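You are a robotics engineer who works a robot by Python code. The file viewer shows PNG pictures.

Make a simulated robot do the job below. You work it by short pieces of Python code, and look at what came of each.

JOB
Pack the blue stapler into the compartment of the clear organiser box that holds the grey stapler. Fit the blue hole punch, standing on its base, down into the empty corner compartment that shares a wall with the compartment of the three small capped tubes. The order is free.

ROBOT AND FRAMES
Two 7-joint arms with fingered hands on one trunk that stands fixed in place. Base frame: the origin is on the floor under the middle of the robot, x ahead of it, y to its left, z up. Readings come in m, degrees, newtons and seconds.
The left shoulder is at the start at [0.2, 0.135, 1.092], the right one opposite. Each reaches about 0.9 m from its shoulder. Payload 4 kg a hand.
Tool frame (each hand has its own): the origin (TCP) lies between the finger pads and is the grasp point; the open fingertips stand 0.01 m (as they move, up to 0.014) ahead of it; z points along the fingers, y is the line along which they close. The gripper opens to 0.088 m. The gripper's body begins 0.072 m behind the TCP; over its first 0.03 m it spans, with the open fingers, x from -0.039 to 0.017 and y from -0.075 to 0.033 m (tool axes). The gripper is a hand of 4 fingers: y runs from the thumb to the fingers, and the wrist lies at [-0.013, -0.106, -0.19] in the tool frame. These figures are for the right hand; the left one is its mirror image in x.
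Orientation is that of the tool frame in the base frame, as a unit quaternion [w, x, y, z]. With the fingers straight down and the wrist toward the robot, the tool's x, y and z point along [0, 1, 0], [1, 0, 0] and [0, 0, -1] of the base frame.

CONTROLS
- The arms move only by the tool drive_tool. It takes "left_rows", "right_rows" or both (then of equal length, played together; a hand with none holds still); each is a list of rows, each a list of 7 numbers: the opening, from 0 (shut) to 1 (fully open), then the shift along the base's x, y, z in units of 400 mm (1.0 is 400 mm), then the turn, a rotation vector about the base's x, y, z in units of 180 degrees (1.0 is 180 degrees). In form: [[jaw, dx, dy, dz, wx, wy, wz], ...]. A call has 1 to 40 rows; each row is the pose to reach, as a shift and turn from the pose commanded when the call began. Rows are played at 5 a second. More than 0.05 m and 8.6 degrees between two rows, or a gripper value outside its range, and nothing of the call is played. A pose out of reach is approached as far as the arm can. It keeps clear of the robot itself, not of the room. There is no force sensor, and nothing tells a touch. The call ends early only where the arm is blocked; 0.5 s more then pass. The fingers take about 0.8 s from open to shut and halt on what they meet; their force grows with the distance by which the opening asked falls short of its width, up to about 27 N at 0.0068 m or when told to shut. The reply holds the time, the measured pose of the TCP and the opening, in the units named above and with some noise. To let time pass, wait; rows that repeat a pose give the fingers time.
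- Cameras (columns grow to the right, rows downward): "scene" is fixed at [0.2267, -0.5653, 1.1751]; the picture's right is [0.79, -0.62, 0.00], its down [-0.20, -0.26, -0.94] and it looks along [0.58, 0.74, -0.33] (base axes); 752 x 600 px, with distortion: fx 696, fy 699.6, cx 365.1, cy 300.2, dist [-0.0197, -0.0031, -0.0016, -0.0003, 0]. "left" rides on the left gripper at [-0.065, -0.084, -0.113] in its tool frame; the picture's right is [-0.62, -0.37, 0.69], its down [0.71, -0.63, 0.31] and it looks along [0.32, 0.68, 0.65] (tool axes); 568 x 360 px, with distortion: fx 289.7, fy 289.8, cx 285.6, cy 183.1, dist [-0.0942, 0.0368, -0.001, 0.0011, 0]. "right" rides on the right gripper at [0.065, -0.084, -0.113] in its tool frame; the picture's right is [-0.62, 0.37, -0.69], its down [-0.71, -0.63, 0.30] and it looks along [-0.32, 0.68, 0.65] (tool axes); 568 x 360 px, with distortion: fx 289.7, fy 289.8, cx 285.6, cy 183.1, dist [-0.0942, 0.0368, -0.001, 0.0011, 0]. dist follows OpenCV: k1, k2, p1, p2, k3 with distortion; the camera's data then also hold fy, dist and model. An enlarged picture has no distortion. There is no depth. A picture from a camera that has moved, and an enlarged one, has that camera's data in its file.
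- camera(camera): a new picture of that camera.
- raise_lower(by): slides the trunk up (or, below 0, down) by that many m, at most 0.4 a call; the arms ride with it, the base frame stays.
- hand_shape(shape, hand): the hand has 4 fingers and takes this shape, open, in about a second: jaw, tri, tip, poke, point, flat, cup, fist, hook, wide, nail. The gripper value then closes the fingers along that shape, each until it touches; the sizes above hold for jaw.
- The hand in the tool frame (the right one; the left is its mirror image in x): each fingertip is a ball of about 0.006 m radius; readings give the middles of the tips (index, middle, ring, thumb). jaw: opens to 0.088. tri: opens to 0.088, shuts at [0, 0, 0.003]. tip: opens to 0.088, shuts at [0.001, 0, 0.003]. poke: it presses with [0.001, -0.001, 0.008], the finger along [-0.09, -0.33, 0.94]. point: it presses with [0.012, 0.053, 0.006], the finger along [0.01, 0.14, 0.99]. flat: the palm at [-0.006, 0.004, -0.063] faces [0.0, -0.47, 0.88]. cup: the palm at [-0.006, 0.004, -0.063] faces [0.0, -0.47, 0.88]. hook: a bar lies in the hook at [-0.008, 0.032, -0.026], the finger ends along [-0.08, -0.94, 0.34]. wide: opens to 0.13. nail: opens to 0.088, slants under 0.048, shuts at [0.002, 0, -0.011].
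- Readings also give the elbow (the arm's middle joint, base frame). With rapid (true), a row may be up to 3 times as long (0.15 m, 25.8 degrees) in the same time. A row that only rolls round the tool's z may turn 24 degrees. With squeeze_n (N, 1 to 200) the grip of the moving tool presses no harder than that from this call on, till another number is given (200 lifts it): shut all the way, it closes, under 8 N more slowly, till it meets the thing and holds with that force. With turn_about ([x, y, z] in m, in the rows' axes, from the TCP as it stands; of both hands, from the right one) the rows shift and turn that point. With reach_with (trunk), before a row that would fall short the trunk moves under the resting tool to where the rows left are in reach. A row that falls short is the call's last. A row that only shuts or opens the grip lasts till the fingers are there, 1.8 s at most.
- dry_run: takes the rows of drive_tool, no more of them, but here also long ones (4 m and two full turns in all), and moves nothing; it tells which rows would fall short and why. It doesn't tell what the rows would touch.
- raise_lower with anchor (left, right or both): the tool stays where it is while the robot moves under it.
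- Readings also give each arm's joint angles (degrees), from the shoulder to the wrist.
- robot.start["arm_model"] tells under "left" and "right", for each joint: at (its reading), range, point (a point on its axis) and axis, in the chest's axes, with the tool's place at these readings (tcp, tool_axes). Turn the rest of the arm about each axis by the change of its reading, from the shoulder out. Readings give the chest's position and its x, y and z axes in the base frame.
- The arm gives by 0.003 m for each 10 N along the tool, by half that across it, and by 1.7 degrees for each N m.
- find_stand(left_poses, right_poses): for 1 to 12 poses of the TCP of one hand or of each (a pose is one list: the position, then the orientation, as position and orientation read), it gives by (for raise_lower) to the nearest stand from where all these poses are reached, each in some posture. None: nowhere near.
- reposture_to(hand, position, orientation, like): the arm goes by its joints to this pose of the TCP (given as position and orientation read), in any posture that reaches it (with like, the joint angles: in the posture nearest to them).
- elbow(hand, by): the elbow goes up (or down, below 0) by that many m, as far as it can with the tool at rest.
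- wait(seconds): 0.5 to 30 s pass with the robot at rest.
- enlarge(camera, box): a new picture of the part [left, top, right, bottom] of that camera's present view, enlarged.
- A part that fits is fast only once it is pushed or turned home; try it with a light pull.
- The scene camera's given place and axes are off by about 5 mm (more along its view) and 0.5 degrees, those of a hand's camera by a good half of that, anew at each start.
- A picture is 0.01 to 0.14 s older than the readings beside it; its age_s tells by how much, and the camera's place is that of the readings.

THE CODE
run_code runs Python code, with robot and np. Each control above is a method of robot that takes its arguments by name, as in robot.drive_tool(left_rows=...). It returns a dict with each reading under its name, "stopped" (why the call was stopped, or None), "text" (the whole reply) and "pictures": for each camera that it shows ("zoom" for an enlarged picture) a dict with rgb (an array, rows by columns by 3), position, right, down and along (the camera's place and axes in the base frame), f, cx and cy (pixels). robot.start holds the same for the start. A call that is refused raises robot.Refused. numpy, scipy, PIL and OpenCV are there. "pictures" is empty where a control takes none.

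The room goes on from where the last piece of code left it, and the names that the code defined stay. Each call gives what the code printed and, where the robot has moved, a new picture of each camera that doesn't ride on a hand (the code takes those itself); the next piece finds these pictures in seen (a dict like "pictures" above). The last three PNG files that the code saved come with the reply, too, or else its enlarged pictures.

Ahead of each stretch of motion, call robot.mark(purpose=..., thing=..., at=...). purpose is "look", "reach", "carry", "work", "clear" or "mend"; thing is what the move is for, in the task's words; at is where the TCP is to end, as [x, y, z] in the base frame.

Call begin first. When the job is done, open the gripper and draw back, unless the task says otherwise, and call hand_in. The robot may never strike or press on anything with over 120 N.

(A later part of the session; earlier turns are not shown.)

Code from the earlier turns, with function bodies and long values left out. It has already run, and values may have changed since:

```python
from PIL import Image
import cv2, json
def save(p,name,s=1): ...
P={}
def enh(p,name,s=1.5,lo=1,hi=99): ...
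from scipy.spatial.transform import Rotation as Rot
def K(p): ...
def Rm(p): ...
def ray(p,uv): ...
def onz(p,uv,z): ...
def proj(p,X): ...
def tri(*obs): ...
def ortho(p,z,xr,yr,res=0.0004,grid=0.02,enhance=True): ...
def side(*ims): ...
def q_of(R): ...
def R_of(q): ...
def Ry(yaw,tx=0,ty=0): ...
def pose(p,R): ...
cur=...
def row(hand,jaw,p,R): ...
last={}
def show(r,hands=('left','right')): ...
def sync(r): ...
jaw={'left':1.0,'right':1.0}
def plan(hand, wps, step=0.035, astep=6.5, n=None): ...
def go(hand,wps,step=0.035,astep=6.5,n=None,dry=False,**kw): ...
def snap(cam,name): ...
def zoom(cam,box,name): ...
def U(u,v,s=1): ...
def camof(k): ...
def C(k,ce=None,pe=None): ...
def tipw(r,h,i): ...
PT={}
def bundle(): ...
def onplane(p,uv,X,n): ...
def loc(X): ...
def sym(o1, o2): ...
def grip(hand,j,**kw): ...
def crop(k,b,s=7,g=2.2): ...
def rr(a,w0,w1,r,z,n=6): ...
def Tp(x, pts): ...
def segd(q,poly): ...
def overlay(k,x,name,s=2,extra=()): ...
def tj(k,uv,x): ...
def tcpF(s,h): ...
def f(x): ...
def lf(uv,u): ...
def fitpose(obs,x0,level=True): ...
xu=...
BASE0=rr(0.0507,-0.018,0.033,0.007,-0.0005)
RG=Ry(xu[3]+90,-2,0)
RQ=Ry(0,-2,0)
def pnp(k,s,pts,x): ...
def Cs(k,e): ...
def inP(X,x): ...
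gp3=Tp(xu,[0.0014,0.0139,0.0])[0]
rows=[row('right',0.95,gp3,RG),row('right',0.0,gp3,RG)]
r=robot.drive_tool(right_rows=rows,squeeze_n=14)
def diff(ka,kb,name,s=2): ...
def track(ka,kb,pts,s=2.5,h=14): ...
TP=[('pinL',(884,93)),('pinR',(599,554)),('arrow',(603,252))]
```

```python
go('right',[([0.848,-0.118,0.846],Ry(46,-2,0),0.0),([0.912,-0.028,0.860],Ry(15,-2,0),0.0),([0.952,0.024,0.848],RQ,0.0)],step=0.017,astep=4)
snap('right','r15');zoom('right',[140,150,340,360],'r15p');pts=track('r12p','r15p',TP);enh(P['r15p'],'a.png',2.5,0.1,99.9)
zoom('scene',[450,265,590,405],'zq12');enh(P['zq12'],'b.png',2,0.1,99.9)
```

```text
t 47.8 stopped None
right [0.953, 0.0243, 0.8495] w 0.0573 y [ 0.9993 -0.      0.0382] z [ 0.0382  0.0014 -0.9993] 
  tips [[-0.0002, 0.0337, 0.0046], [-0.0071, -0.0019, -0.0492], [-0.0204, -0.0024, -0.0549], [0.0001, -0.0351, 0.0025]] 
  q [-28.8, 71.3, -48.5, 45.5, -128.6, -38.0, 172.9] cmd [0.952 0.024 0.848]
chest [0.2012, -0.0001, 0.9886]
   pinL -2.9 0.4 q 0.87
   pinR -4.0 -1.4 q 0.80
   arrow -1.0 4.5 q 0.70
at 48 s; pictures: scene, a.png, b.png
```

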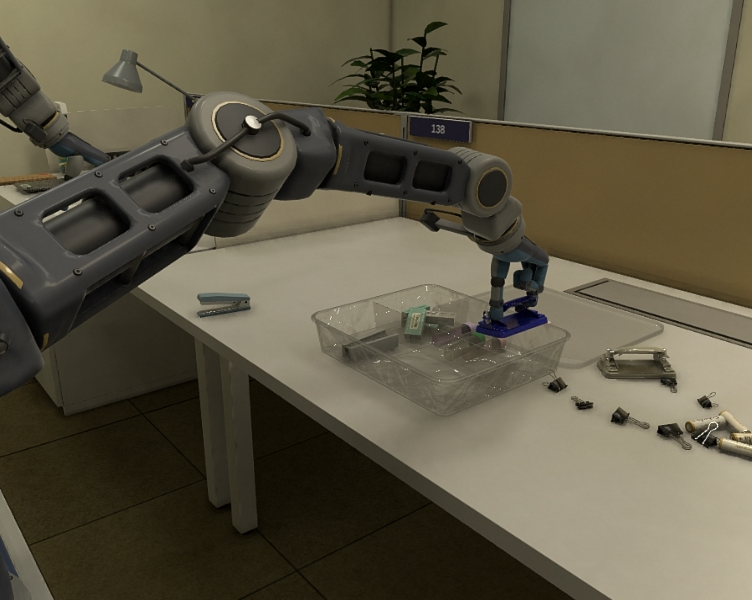

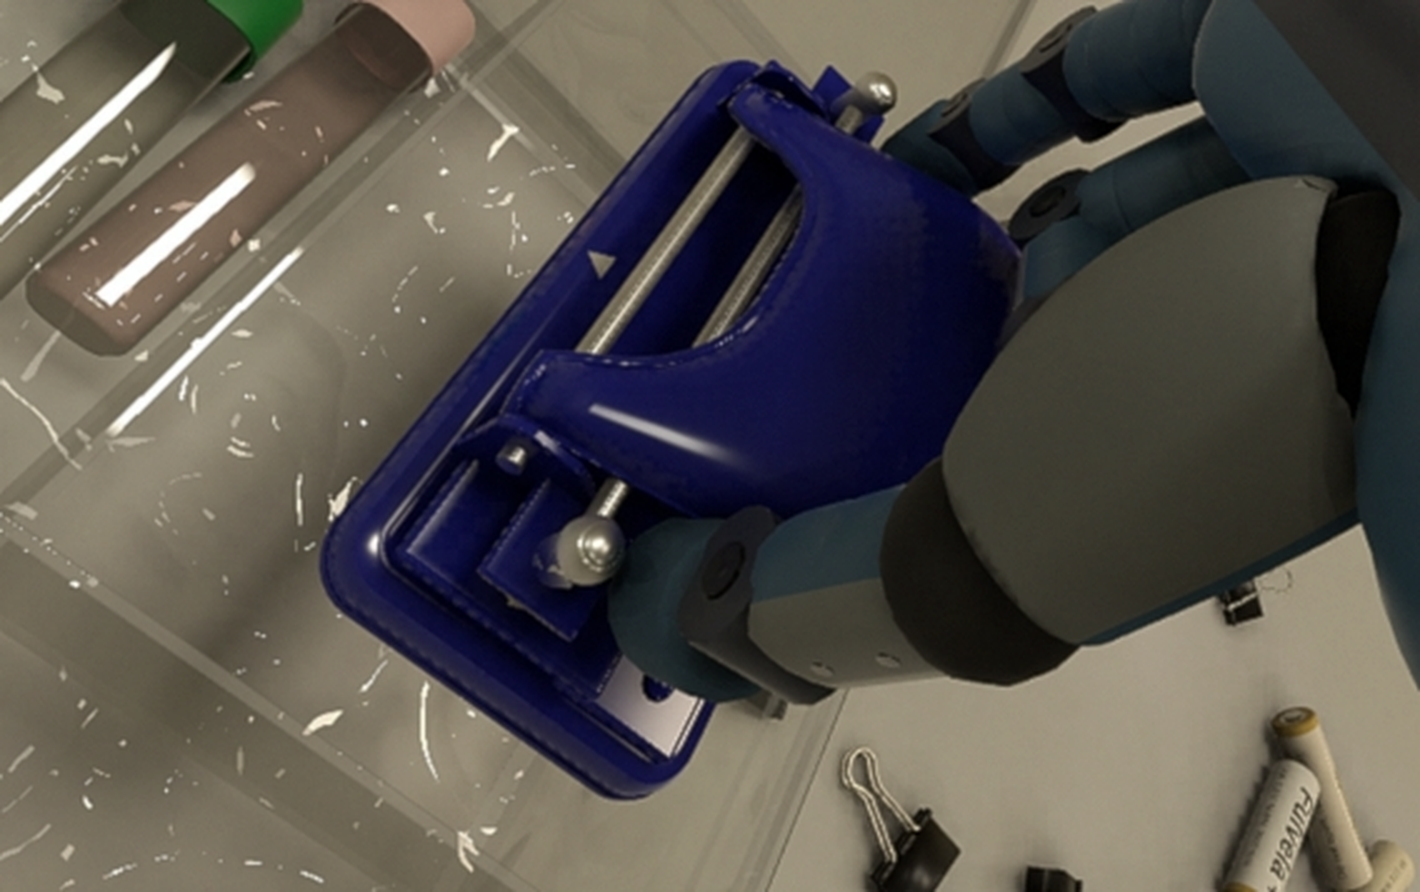

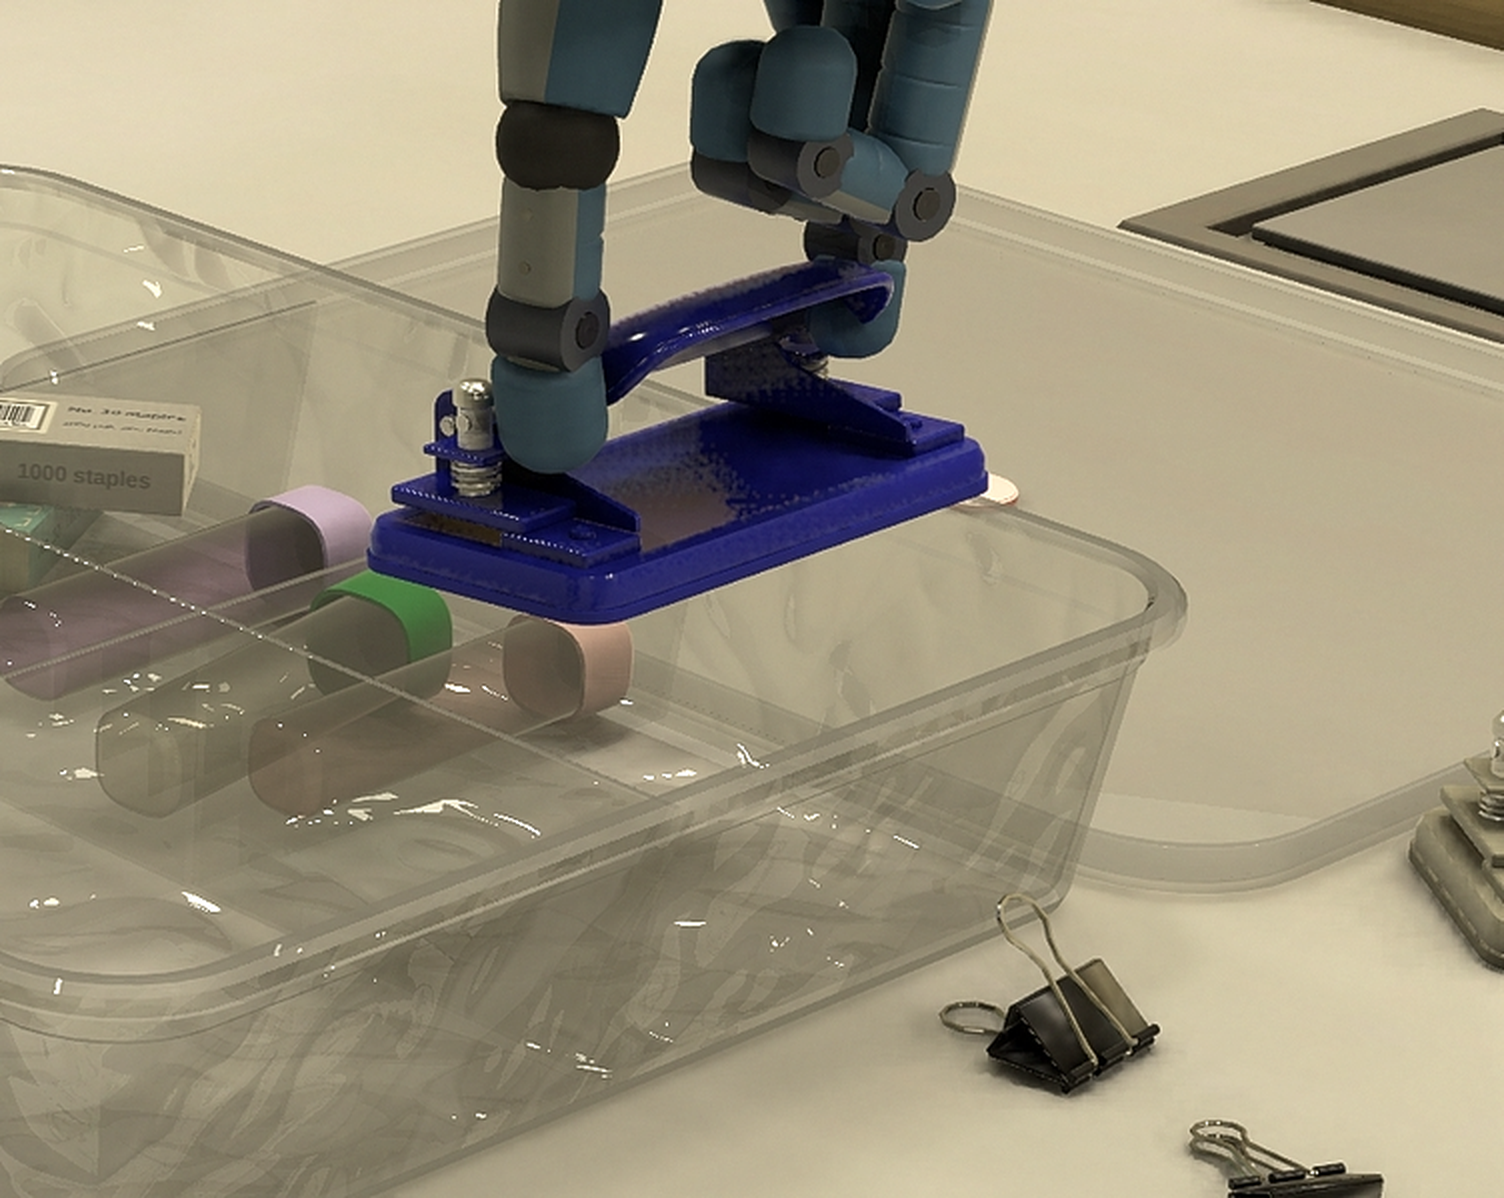

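```python
xh=fitpose([('zq12',2,[('pinR',(474,395)),('rivR',(583,533)),('rivL',(912,425))]),('r15p',2.5,[('pinL',(875,93)),('pinR',(591,549)),('arrow',(601,263)),('rivR',(657,690))])],[0.952,0.037,0.818,-90,0,0],level=False)
B=Tp(xh,BASE0);print('base x',B[:,0].min(),B[:,0].max(),'y',B[:,1].min(),B[:,1].max(),'z',B[:,2].min(),B[:,2].max())
overlay('zq12',xh,'b.png',1.5)
side(ortho(C('r15'),0.8025,(0.87,1.05),(-0.05,0.12),0.00025,0.01),ortho(C('r6'),0.7515,(0.87,1.05),(-0.05,0.12),0.00025,0.01)).save('a.png')
go('right',[([0.951,0.024,0.781],RQ,0.0)],step=0.008,dry=True)
```

```text
[  0.9523   0.0339   0.817  -90.3643  -7.0208   0.2337] rms mm 0.5123202471581845
base x 0.9014748297638564 1.003105765195916 y 0.0008536255104082888 0.05198236849710404 z 0.8141316024544668 0.8207191351094403
11 every row is in reach
right fingertips at the last pose, as now bent (base frame): [[0.985, 0.024, 0.779], [0.947, 0.017, 0.831], [0.946, 0.003, 0.837], [0.916, 0.024, 0.778]]
at 48 s; pictures: scene, b.png, a.png
```

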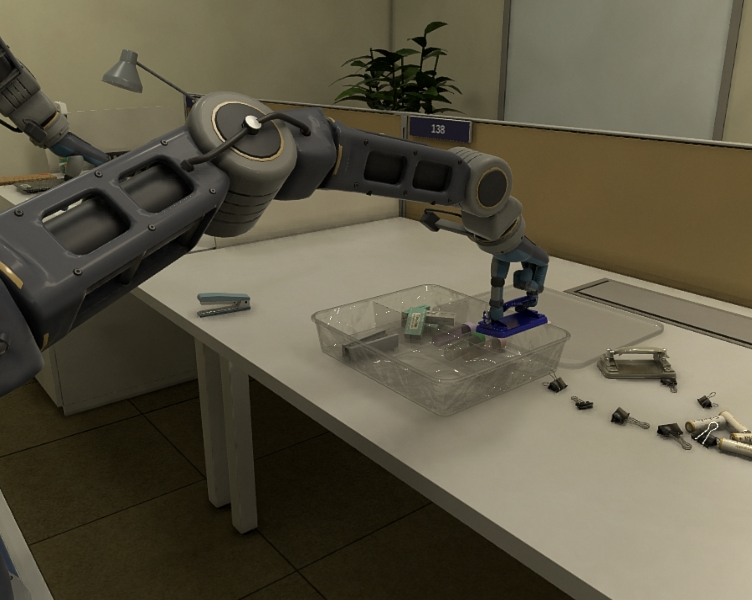

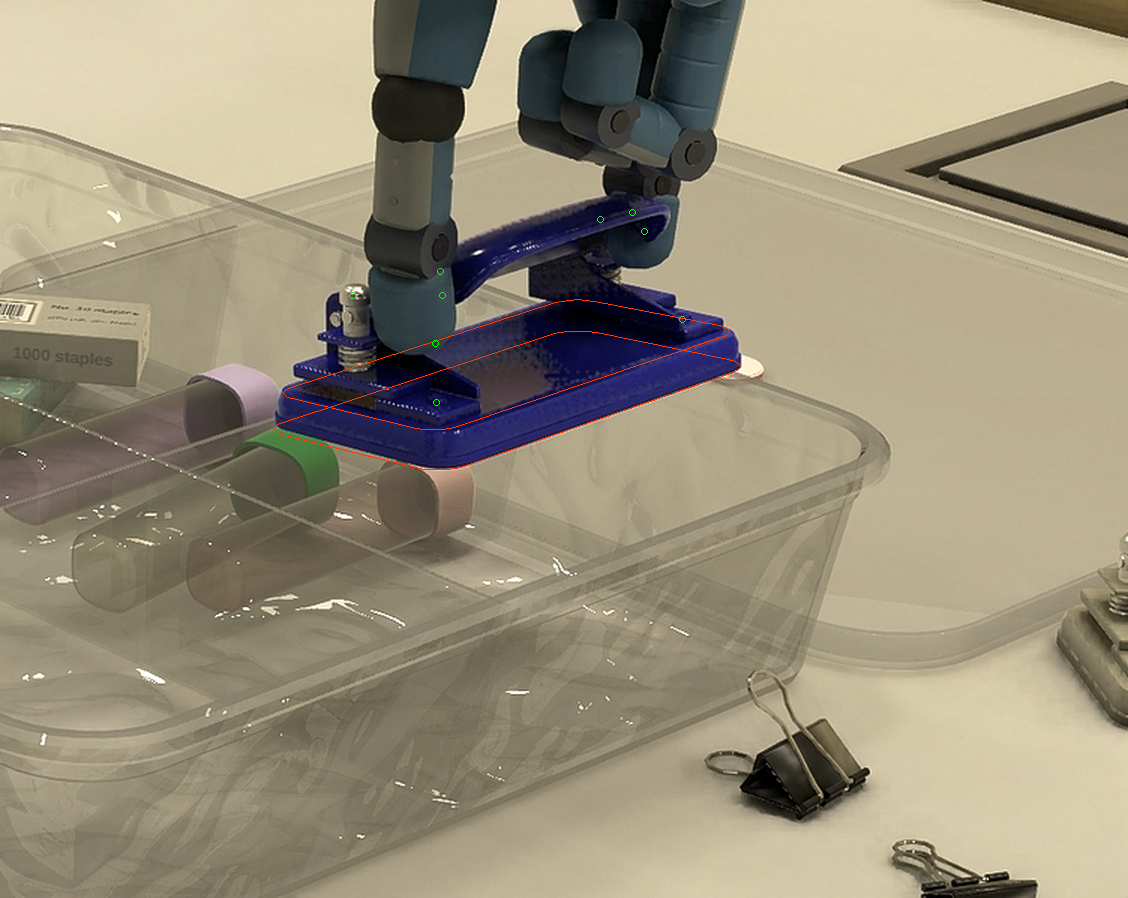

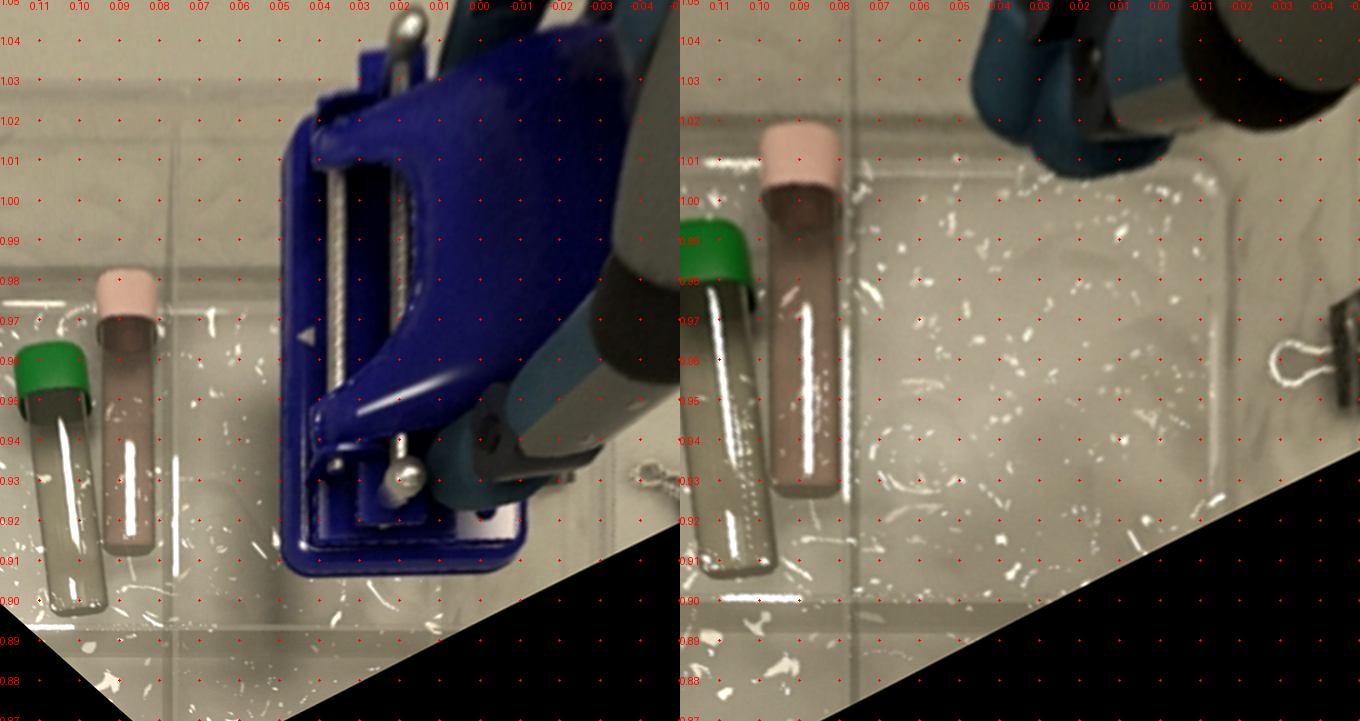

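```python
RQ2=Ry(0,-2,7)
wp=[([0.9515,0.024,0.826],RQ2,0.0),([0.9505,0.024,0.7835],RQ2,0.0)]
t=robot.dry_run(right_rows=plan('right',wp,0.007,2.5))['text'];print(t)
if t.startswith('every row'):
    go('right',wp,step=0.007,astep=2.5)
    snap('right','r16');zoom('right',[100,150,340,360],'r16p');enh(P['r16p'],'a.png',2.5,0.1,99.9)
    zoom('scene',[450,290,590,410],'zq13');enh(P['zq13'],'b.png',2,0.1,99.9)
```

```text
every row is in reach
right fingertips at the last pose, as now bent (base frame): [[0.985, 0.024, 0.782], [0.947, 0.011, 0.832], [0.946, -0.004, 0.837], [0.916, 0.024, 0.78]]
t 50.6 stopped None
right [0.9507, 0.0232, 0.7843] w 0.0572 y [ 0.9995 -0.0047  0.0323] z [ 0.0326  0.1171 -0.9926] 
  tips [[-0.0002, 0.0337, 0.0046], [-0.0071, -0.0019, -0.0492], [-0.0204, -0.0024, -0.0549], [-0.0011, -0.0346, 0.0037]] 
  q [-25.6, 73.6, -39.9, 49.6, -120.1, -30.4, 163.5] cmd [0.9505 0.024  0.7835]
chest [0.2012, -0.0001, 0.9886]
at 51 s; pictures: scene, a.png, b.png
```

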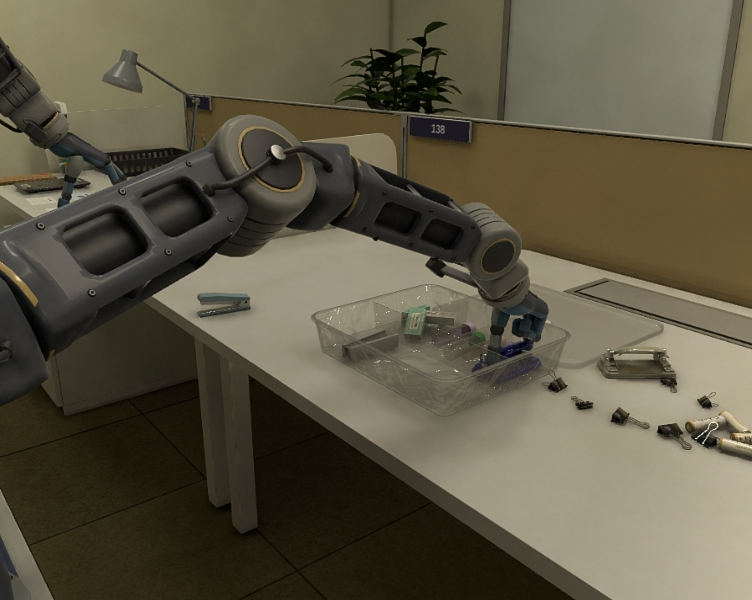

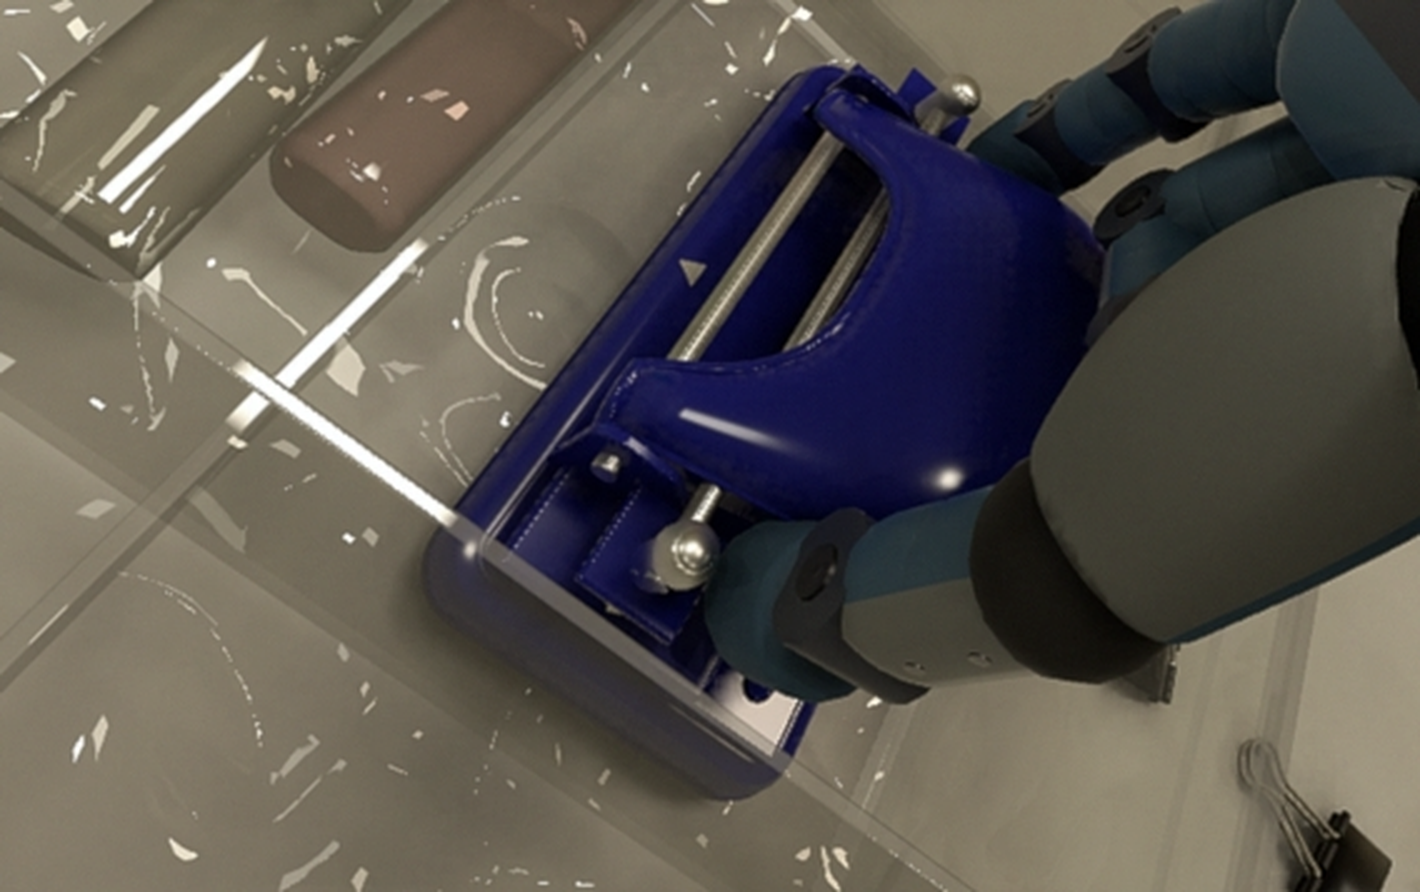

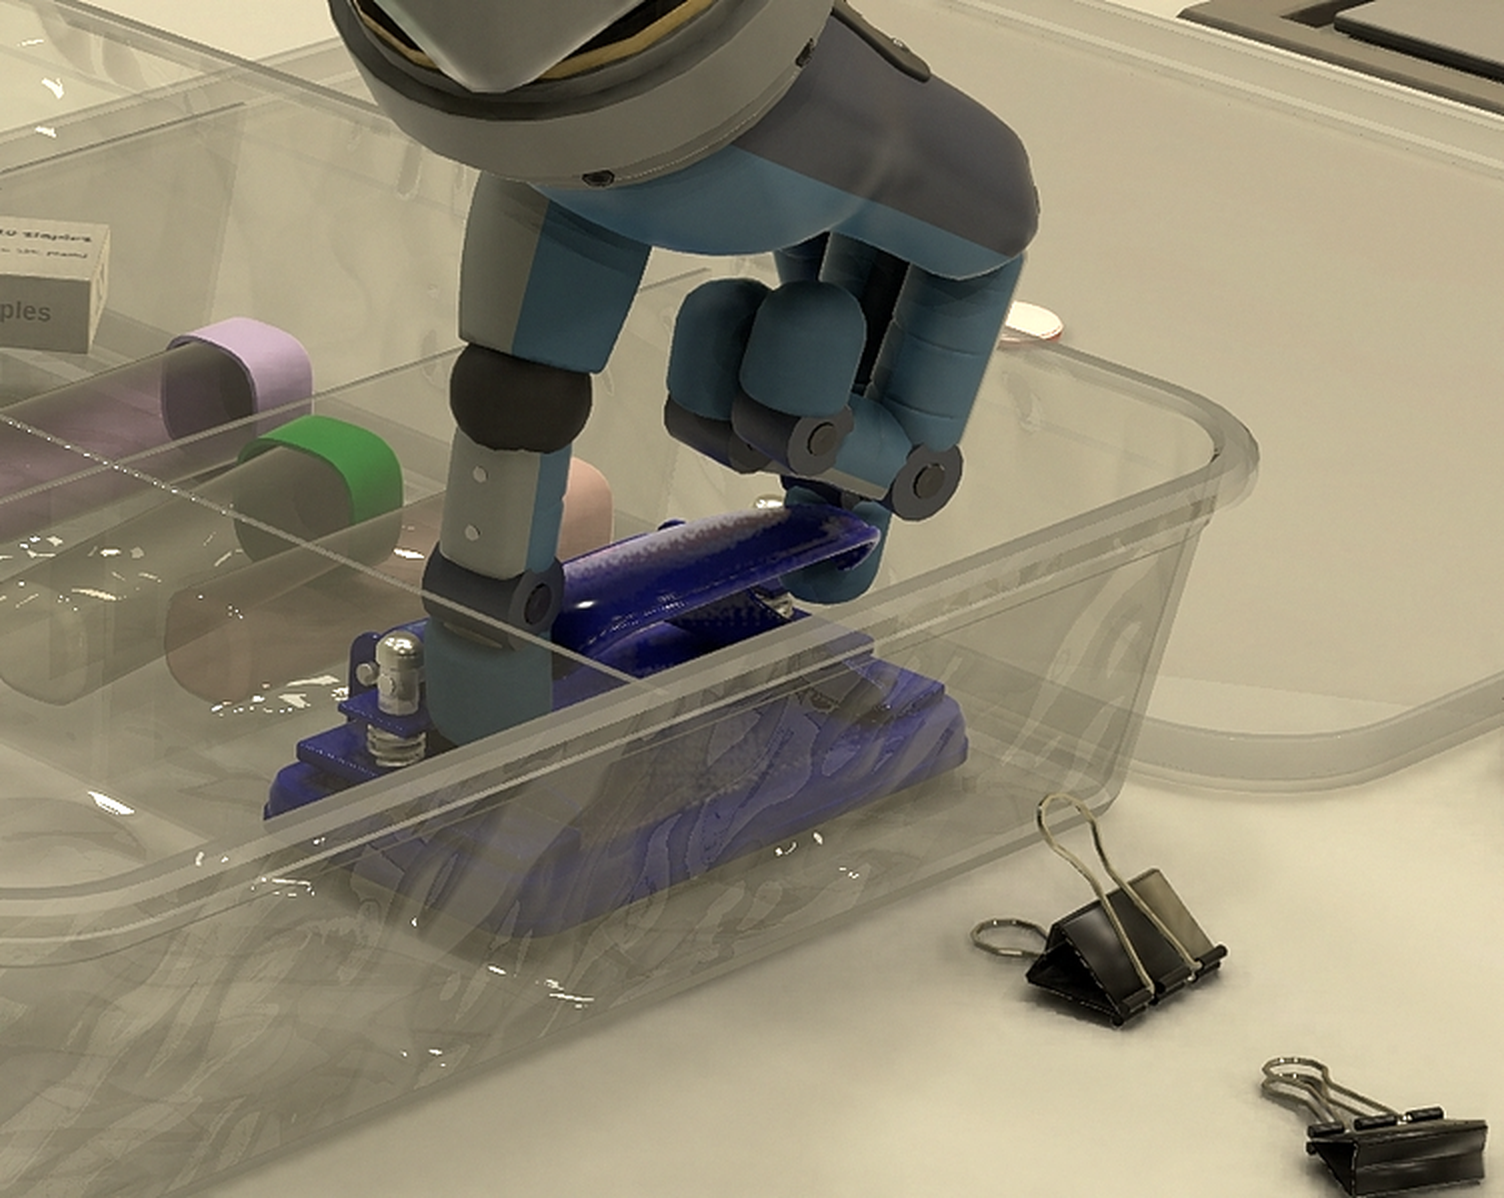

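```python
xh2=fitpose([('zq13',2,[('pinR',(400,652)),('pinL',(771,512))]),('r16p',2.5,[('pinL',(959,95)),('pinR',(686,555)),('arrow',(693,271)),('rivR',(757,688))])],[0.951,0.037,0.753,-90,0,0],level=False)
B=Tp(xh2,BASE0);print('base x',B[:,0].min(),B[:,0].max(),'y',B[:,1].min(),B[:,1].max(),'z',B[:,2].min(),B[:,2].max())
overlay('zq13',xh2,'b.png',1.5)
```

```text
[  0.9491   0.0355   0.7528 -89.2074   0.13    -0.0263] rms mm 0.4147093941373475
base x 0.8982354403323056 1.000137576766623 y 0.0019340208892123234 0.054138180107404274 z 0.7522386975302033 0.7523949614745242
at 51 s; pictures: b.png
```

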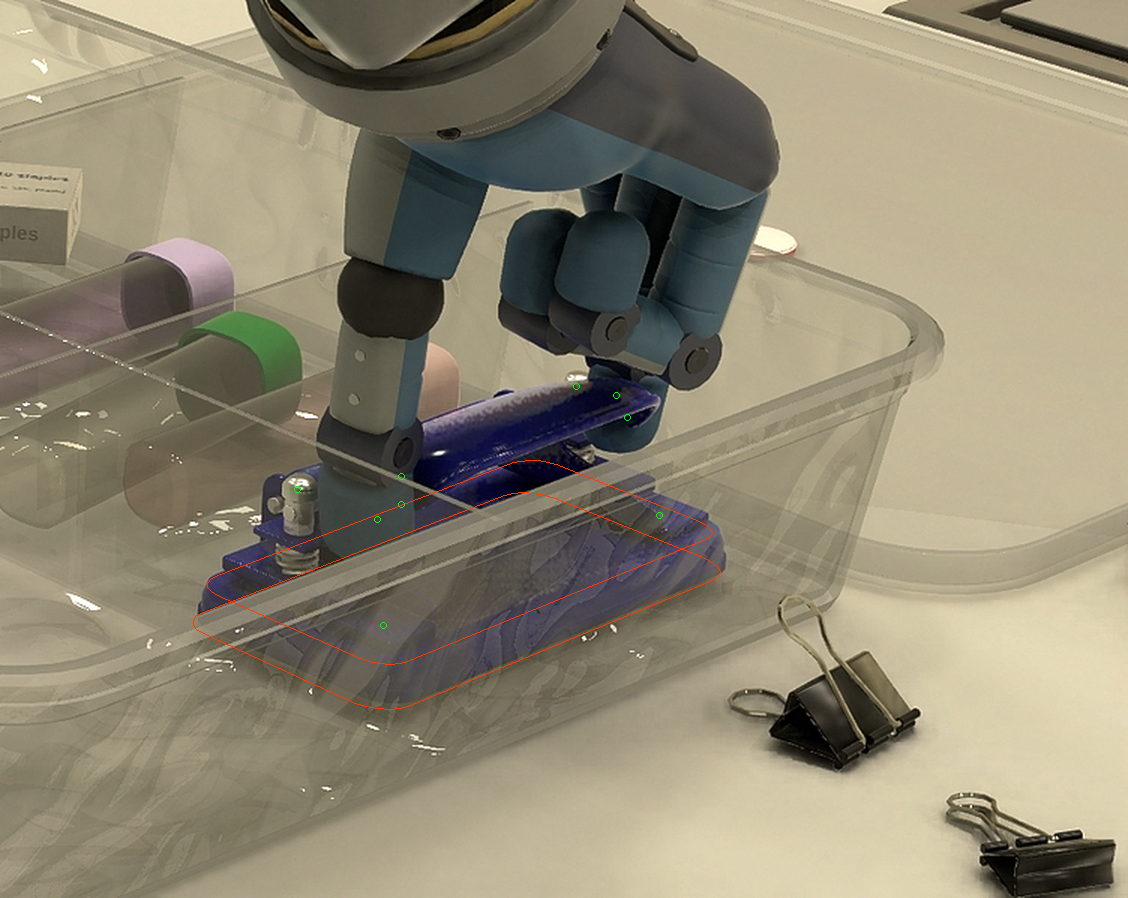

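```python
pq=np.array([0.9515,0.024,0.7822])
r=robot.drive_tool(right_rows=[row('right',0.0,pq,RQ2),row('right',0.0,pq,RQ2)]);cur['right']=(pq,RQ2)
robot.mark(purpose='clear',thing='blue hole punch',at=[0.9515,0.024,0.86])
grip('right',0.86)
zoom('right',[100,150,340,360],'r17p');enh(P['r17p'],'a.png',2,0.1,99.9)
go('right',[([0.952,0.023,0.81],RQ2,0.86),([0.948,0.018,0.85],Ry(1,-3,8),0.86)],step=0.016)
zoom('scene',[450,290,590,410],'zq14');enh(P['zq14'],'b.png',1.5,0.1,99.9)
snap('right','r18');save(P['r18'],'c.png',2)
```

```text
t 52.4 stopped None
right [0.951, 0.0238, 0.7833] w 0.0788 y [ 0.9995 -0.0047  0.0323] z [ 0.0326  0.1171 -0.9926] 
  tips [[-0.0004, 0.0394, 0.0049], [-0.0074, -0.0033, -0.0398], [-0.0214, -0.0058, -0.0473], [-0.0003, -0.0443, 0.0024]] 
  q [-25.5, 74.0, -40.1, 48.9, -120.2, -30.7, 164.0] cmd [0.9515 0.024  0.7822]
chest [0.2012, -0.0001, 0.9886]
t 54.0 stopped None
right [0.9474, 0.0192, 0.8503] w 0.0784 y [0.9987 0.0108 0.0489] z [ 0.047   0.1386 -0.9892] 
  tips [[-0.0004, 0.0394, 0.0049], [-0.0074, -0.0033, -0.0398], [-0.0209, -0.0053, -0.0455], [-0.0003, -0.0443, 0.0024]] 
  q [-26.3, 67.0, -41.5, 52.5, -119.7, -34.4, 161.8] cmd [0.948 0.018 0.85 ]
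chest [0.2011, -0.0001, 0.9886]
at 54 s; pictures: scene, a.png, b.png, c.png
```

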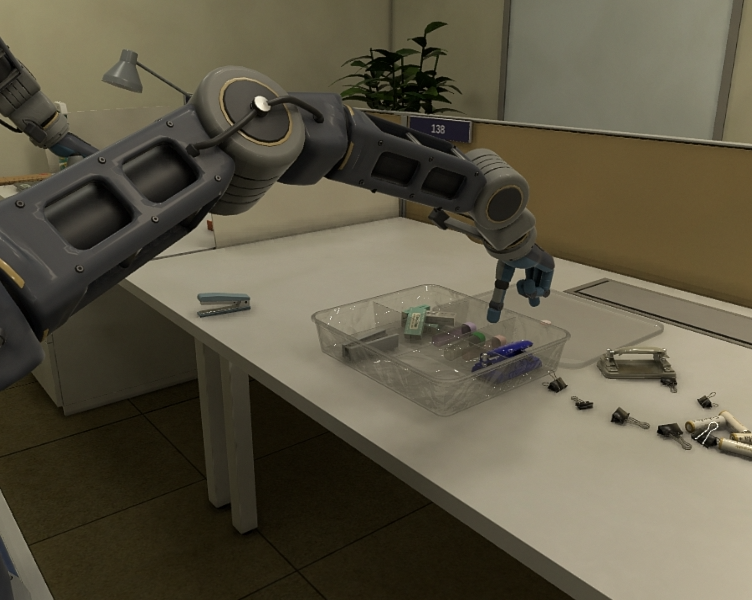

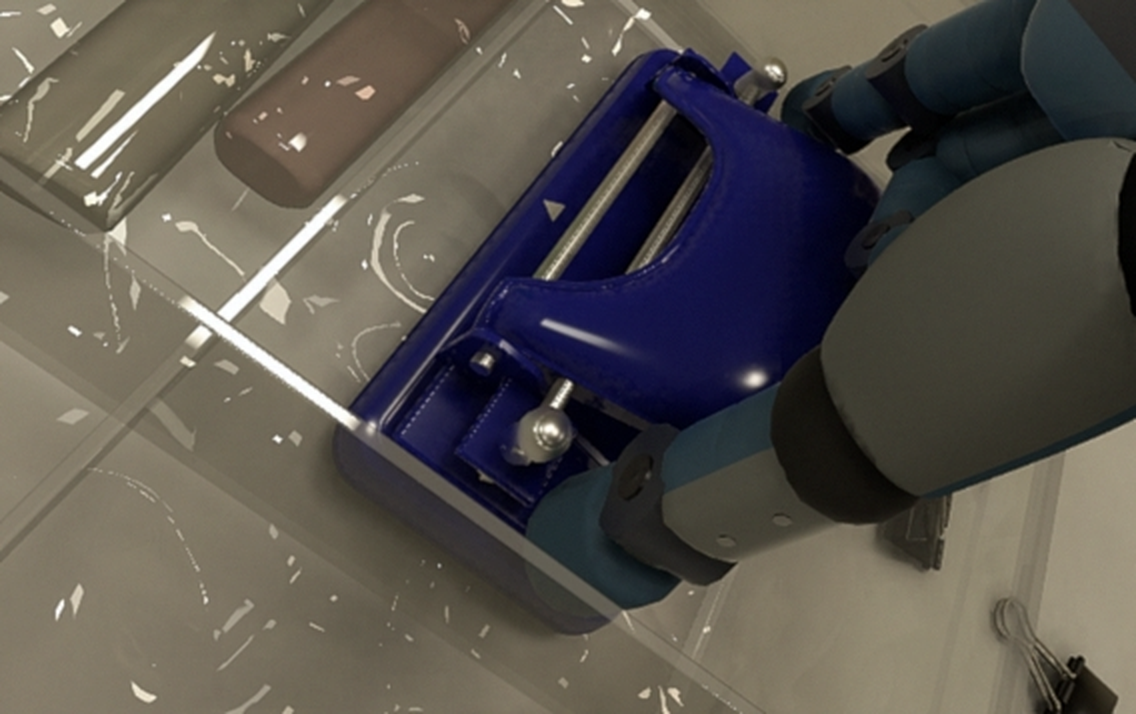

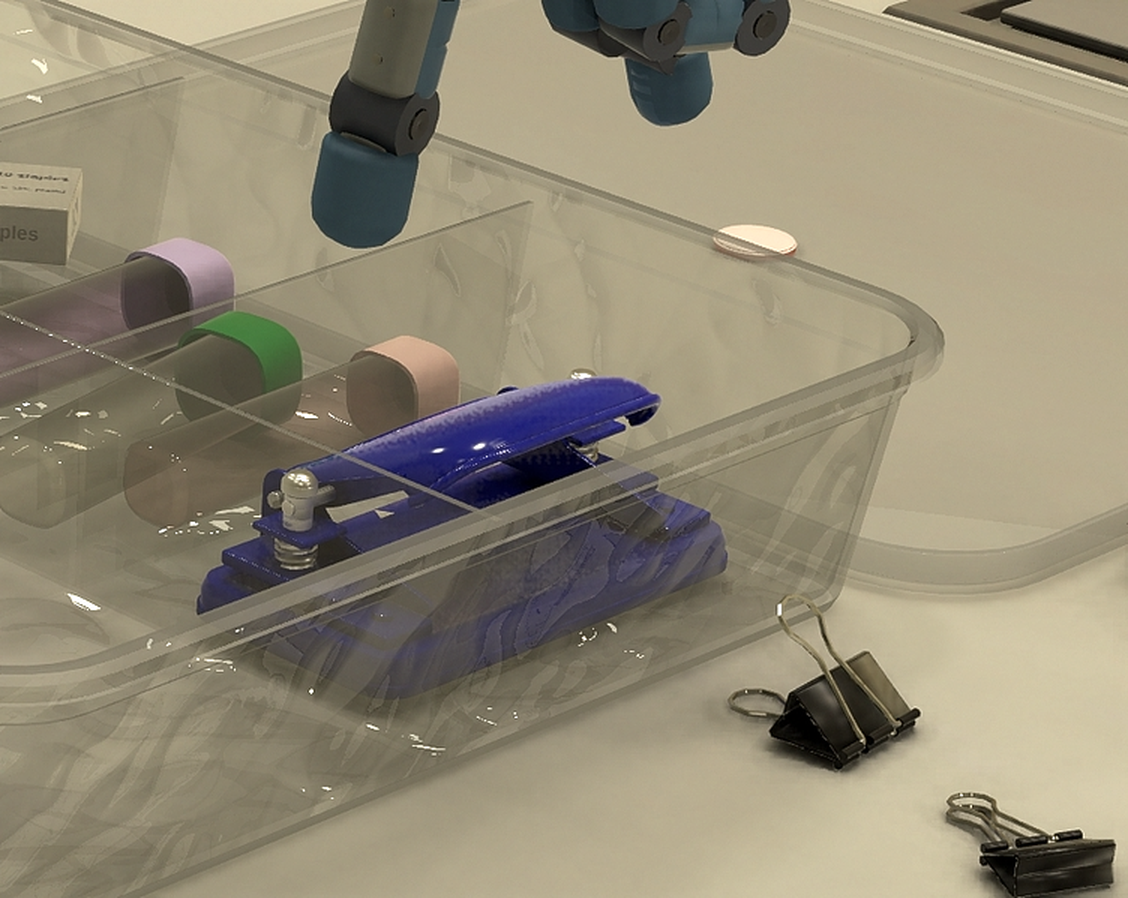

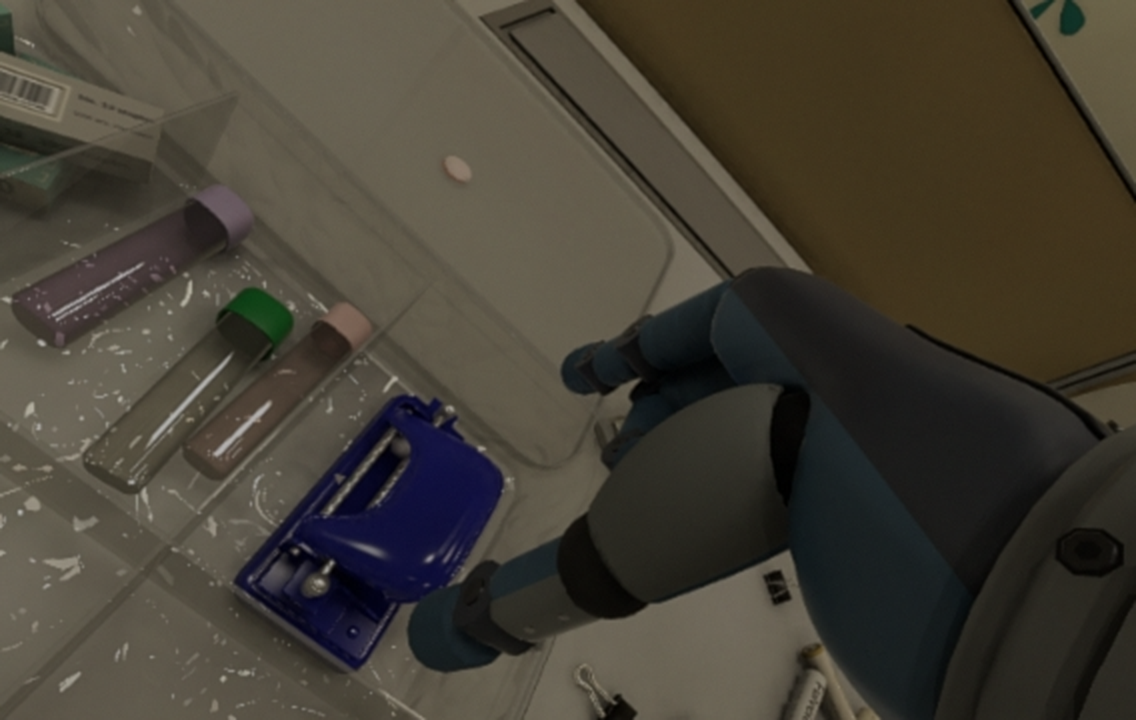

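```python
zoom('scene',[188,283,260,326],'zs2');zoom('scene',[305,295,420,380],'zg')
zoom('left',[365,50,455,140],'l2s')
enh(P['zs2'],'a.png',2,0.1,99.9)
side(ortho(C('zg'),0.7725,(0.76,0.91),(0.15,0.30),0.00022,0.01),ortho(C('rb'),0.7725,(0.76,0.91),(0.15,0.30),0.00022,0.01)).save('b.png')
side(ortho(C('zg'),0.8025,(0.75,0.91),(0.15,0.30),0.00022,0.01),ortho(C('l2s'),0.7505,(0.68,0.84),(0.44,0.56),0.00022,0.01)).save('c.png')
```

```text
at 54 s; pictures: a.png, b.png, c.png
```

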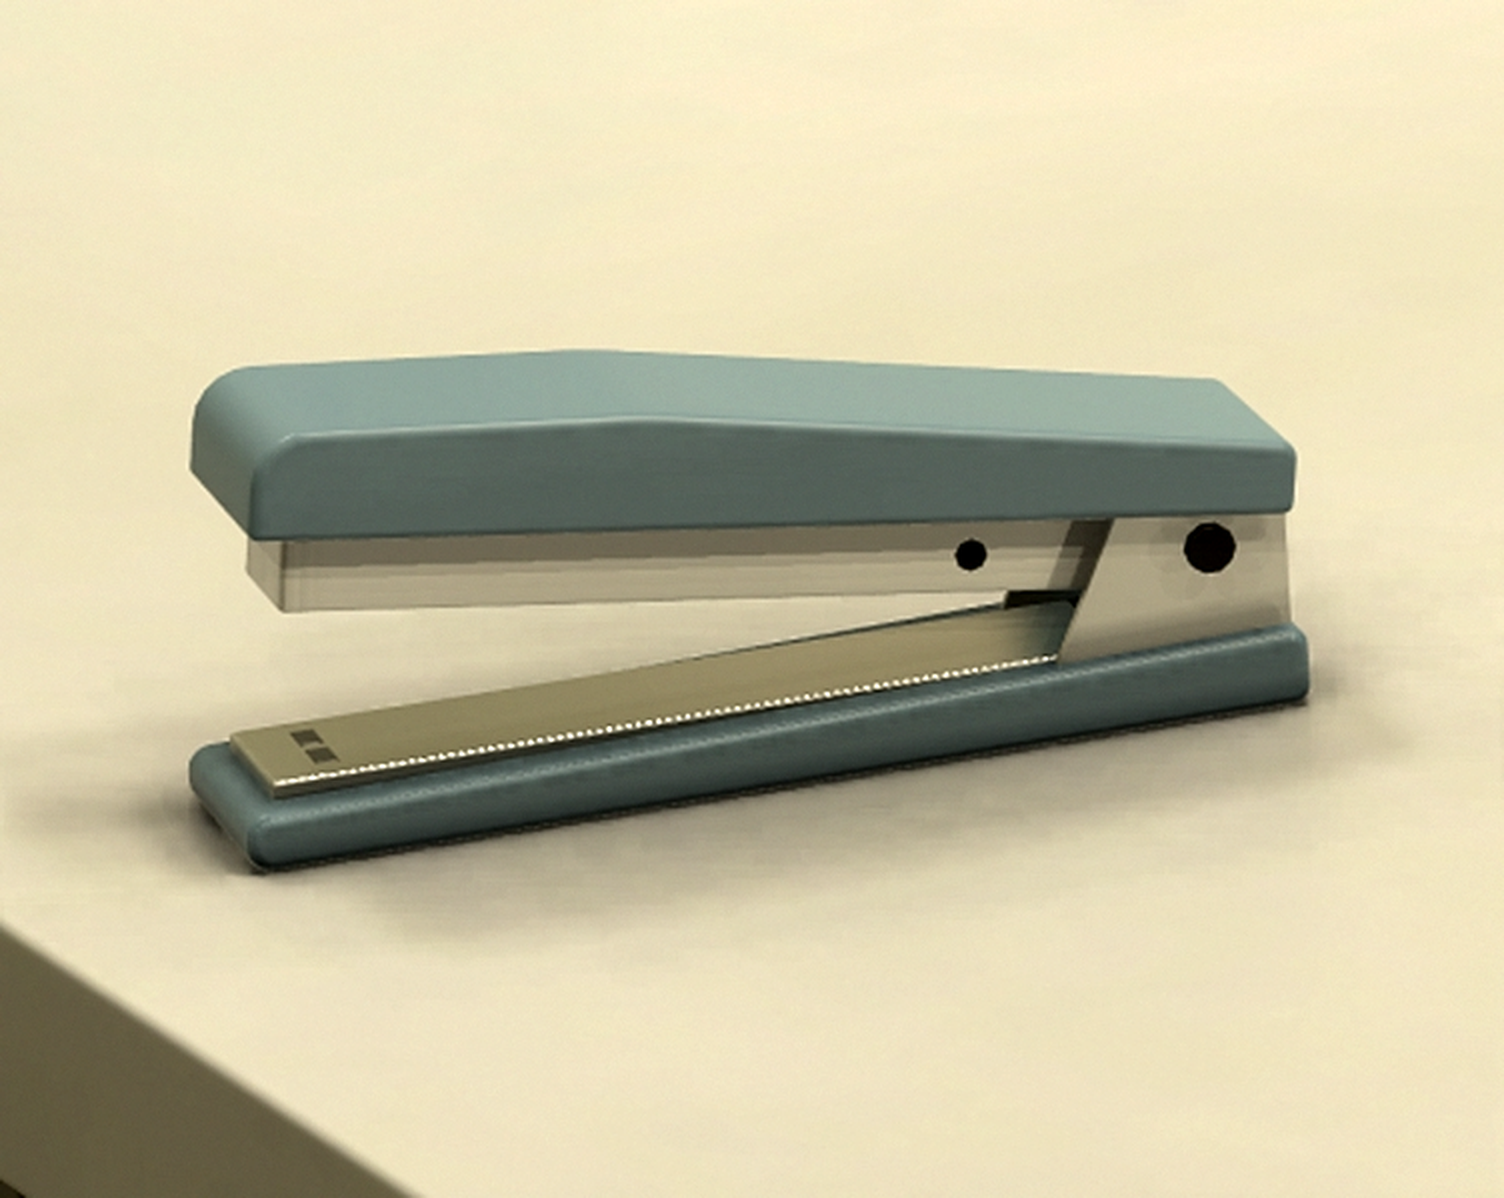

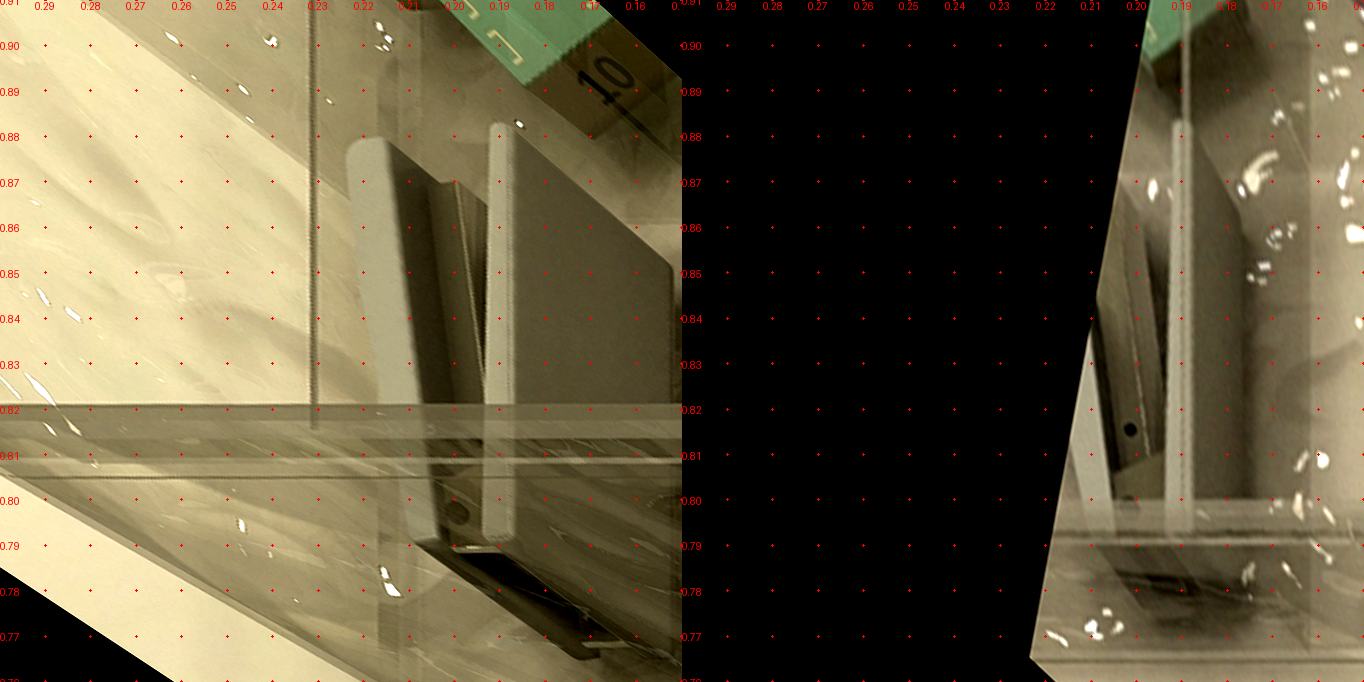

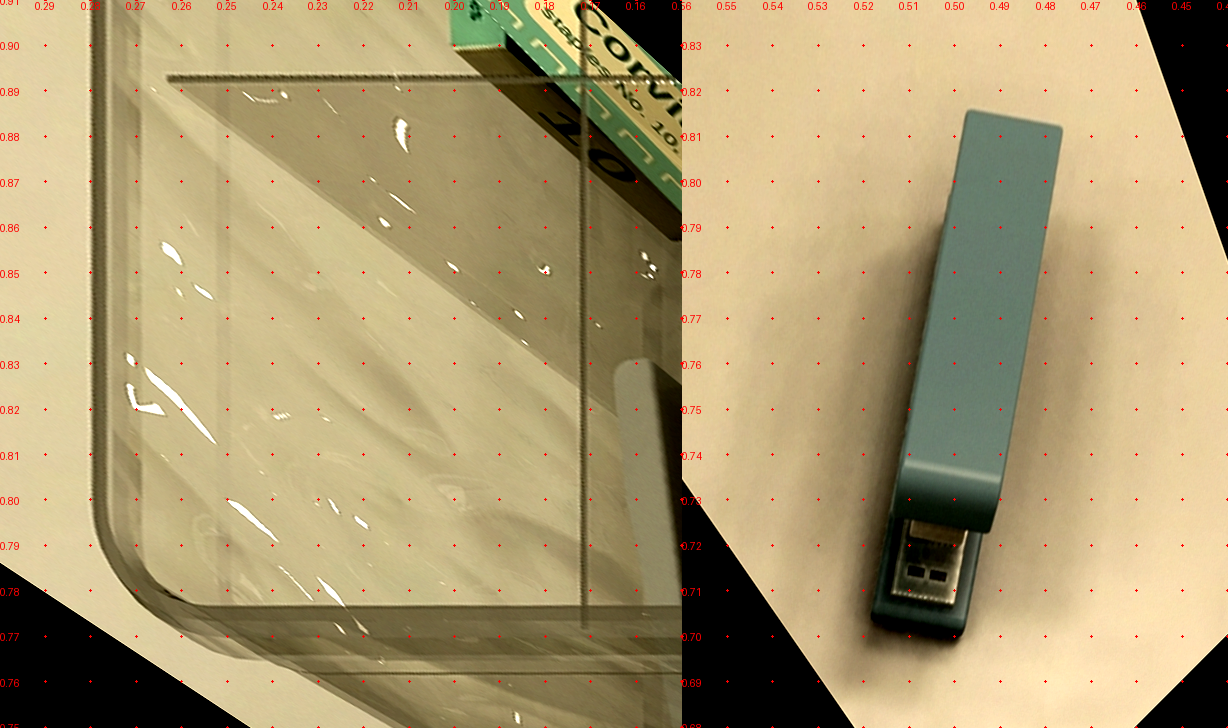

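```python
sF=np.array([0.7015,0.508,0.7500]);sR=(PT['stRR']+PT['stRL'])/2
sa=sR-sF;sa[2]=0;Ls=np.linalg.norm(sa);sa/=Ls;sn=np.cross([0,0,1],sa);yS=np.degrees(np.arctan2(sa[1],sa[0]));print(Ls,yS)
for n,uv in[('cover lo front',(255,540)),('cover hi front',(300,436)),('cover hi kink',(650,418)),('cover lo mid',(700,528)),('cover hi mid',(800,425)),('cover lo rear',(1290,510)),('cover hi rear',(1295,452)),('base lo front',(255,868)),('base lo rear',(1305,700)),('mag lo',(700,600))]:
    X=onplane(C('zs2'),U(*uv,2),sF-0.01*sn,sn)-sF;print(n,'%.4f %.4f'%(X@sa,X[2]))
for ty in(14,-14): print(ty,Ry(80,0,ty)[:,2],Ry(-83,8,ty)[:,2])
```

```text
0.09069670625703305 -10.20782306995291
cover lo front 0.0017 0.0283
cover hi front 0.0060 0.0367
cover hi kink 0.0352 0.0336
cover lo mid 0.0388 0.0234
cover hi mid 0.0479 0.0310
cover lo rear 0.0898 0.0167
cover hi rear 0.0906 0.0218
base lo front -0.0005 -0.0001
base lo rear 0.0902 -0.0005
mag lo 0.0384 0.0171
14 [-0.2382  0.042  -0.9703] [ 0.2208  0.1673 -0.9609]
-14 [ 0.2382 -0.042  -0.9703] [-0.2547  0.1089 -0.9609]
at 54 s; pictures: none, as the robot has not moved
```

```python
RL=Ry(yS+90,0,12)
gs=sF+0.0377*sa+[0,0,0.031]
def Rz(a): return Rot.from_euler('z',a,degrees=True).as_matrix()
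def Rx(a): return Rot.from_euler('x',a,degrees=True).as_matrix()
def RLp(yaw_st,tilt): # yaw of stapler's front direction when placed; tilt: top toward -y
    return Rz(yaw_st)@Rx(tilt)@Rz(-180-yS)@RL
RLq=RLp(6,8);print(gs,RLq)
cur['left']=(np.array(last['left_position']),R_of(last['left_orientation']))
rows=[row('left',.5,gs+[0,0,0.05],RL),row('left',.5,gs,RL),row('left',0,gs+[0.0,-0.03,0.05],Rz(-20)@RL),row('left',0,[0.77,0.40,0.86],Rz(-60)@RL),row('left',0,[0.80,0.31,0.865],Rz(-115)@RL),row('left',0,[0.848,0.232,0.855],RLq),row('left',0,[0.848,0.232,0.785],RLq)]
print(robot.dry_run(left_rows=rows)['text'])
go('right',[([0.88,-0.06,0.89],Ry(12,-5,5),0.93),([0.76,-0.24,0.90],Ry(35,-5,0),1.0)],dry=True)
```

```text
[0.7386 0.5013 0.781 ] [[ 0.9758  0.1035  0.1925]
 [ 0.0735 -0.9848  0.1571]
 [ 0.2059 -0.1392 -0.9686]]
every row is in reach
left fingertips at the last pose, as now bent (base frame): [[0.848, 0.183, 0.777], [0.862, 0.183, 0.779], [0.875, 0.184, 0.785], [0.842, 0.281, 0.792]]
12 every row is in reach
right fingertips at the last pose, as now bent (base frame): [[0.793, -0.217, 0.9], [0.759, -0.25, 0.941], [0.764, -0.263, 0.946], [0.725, -0.265, 0.894]]
at 54 s; pictures: scene
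```

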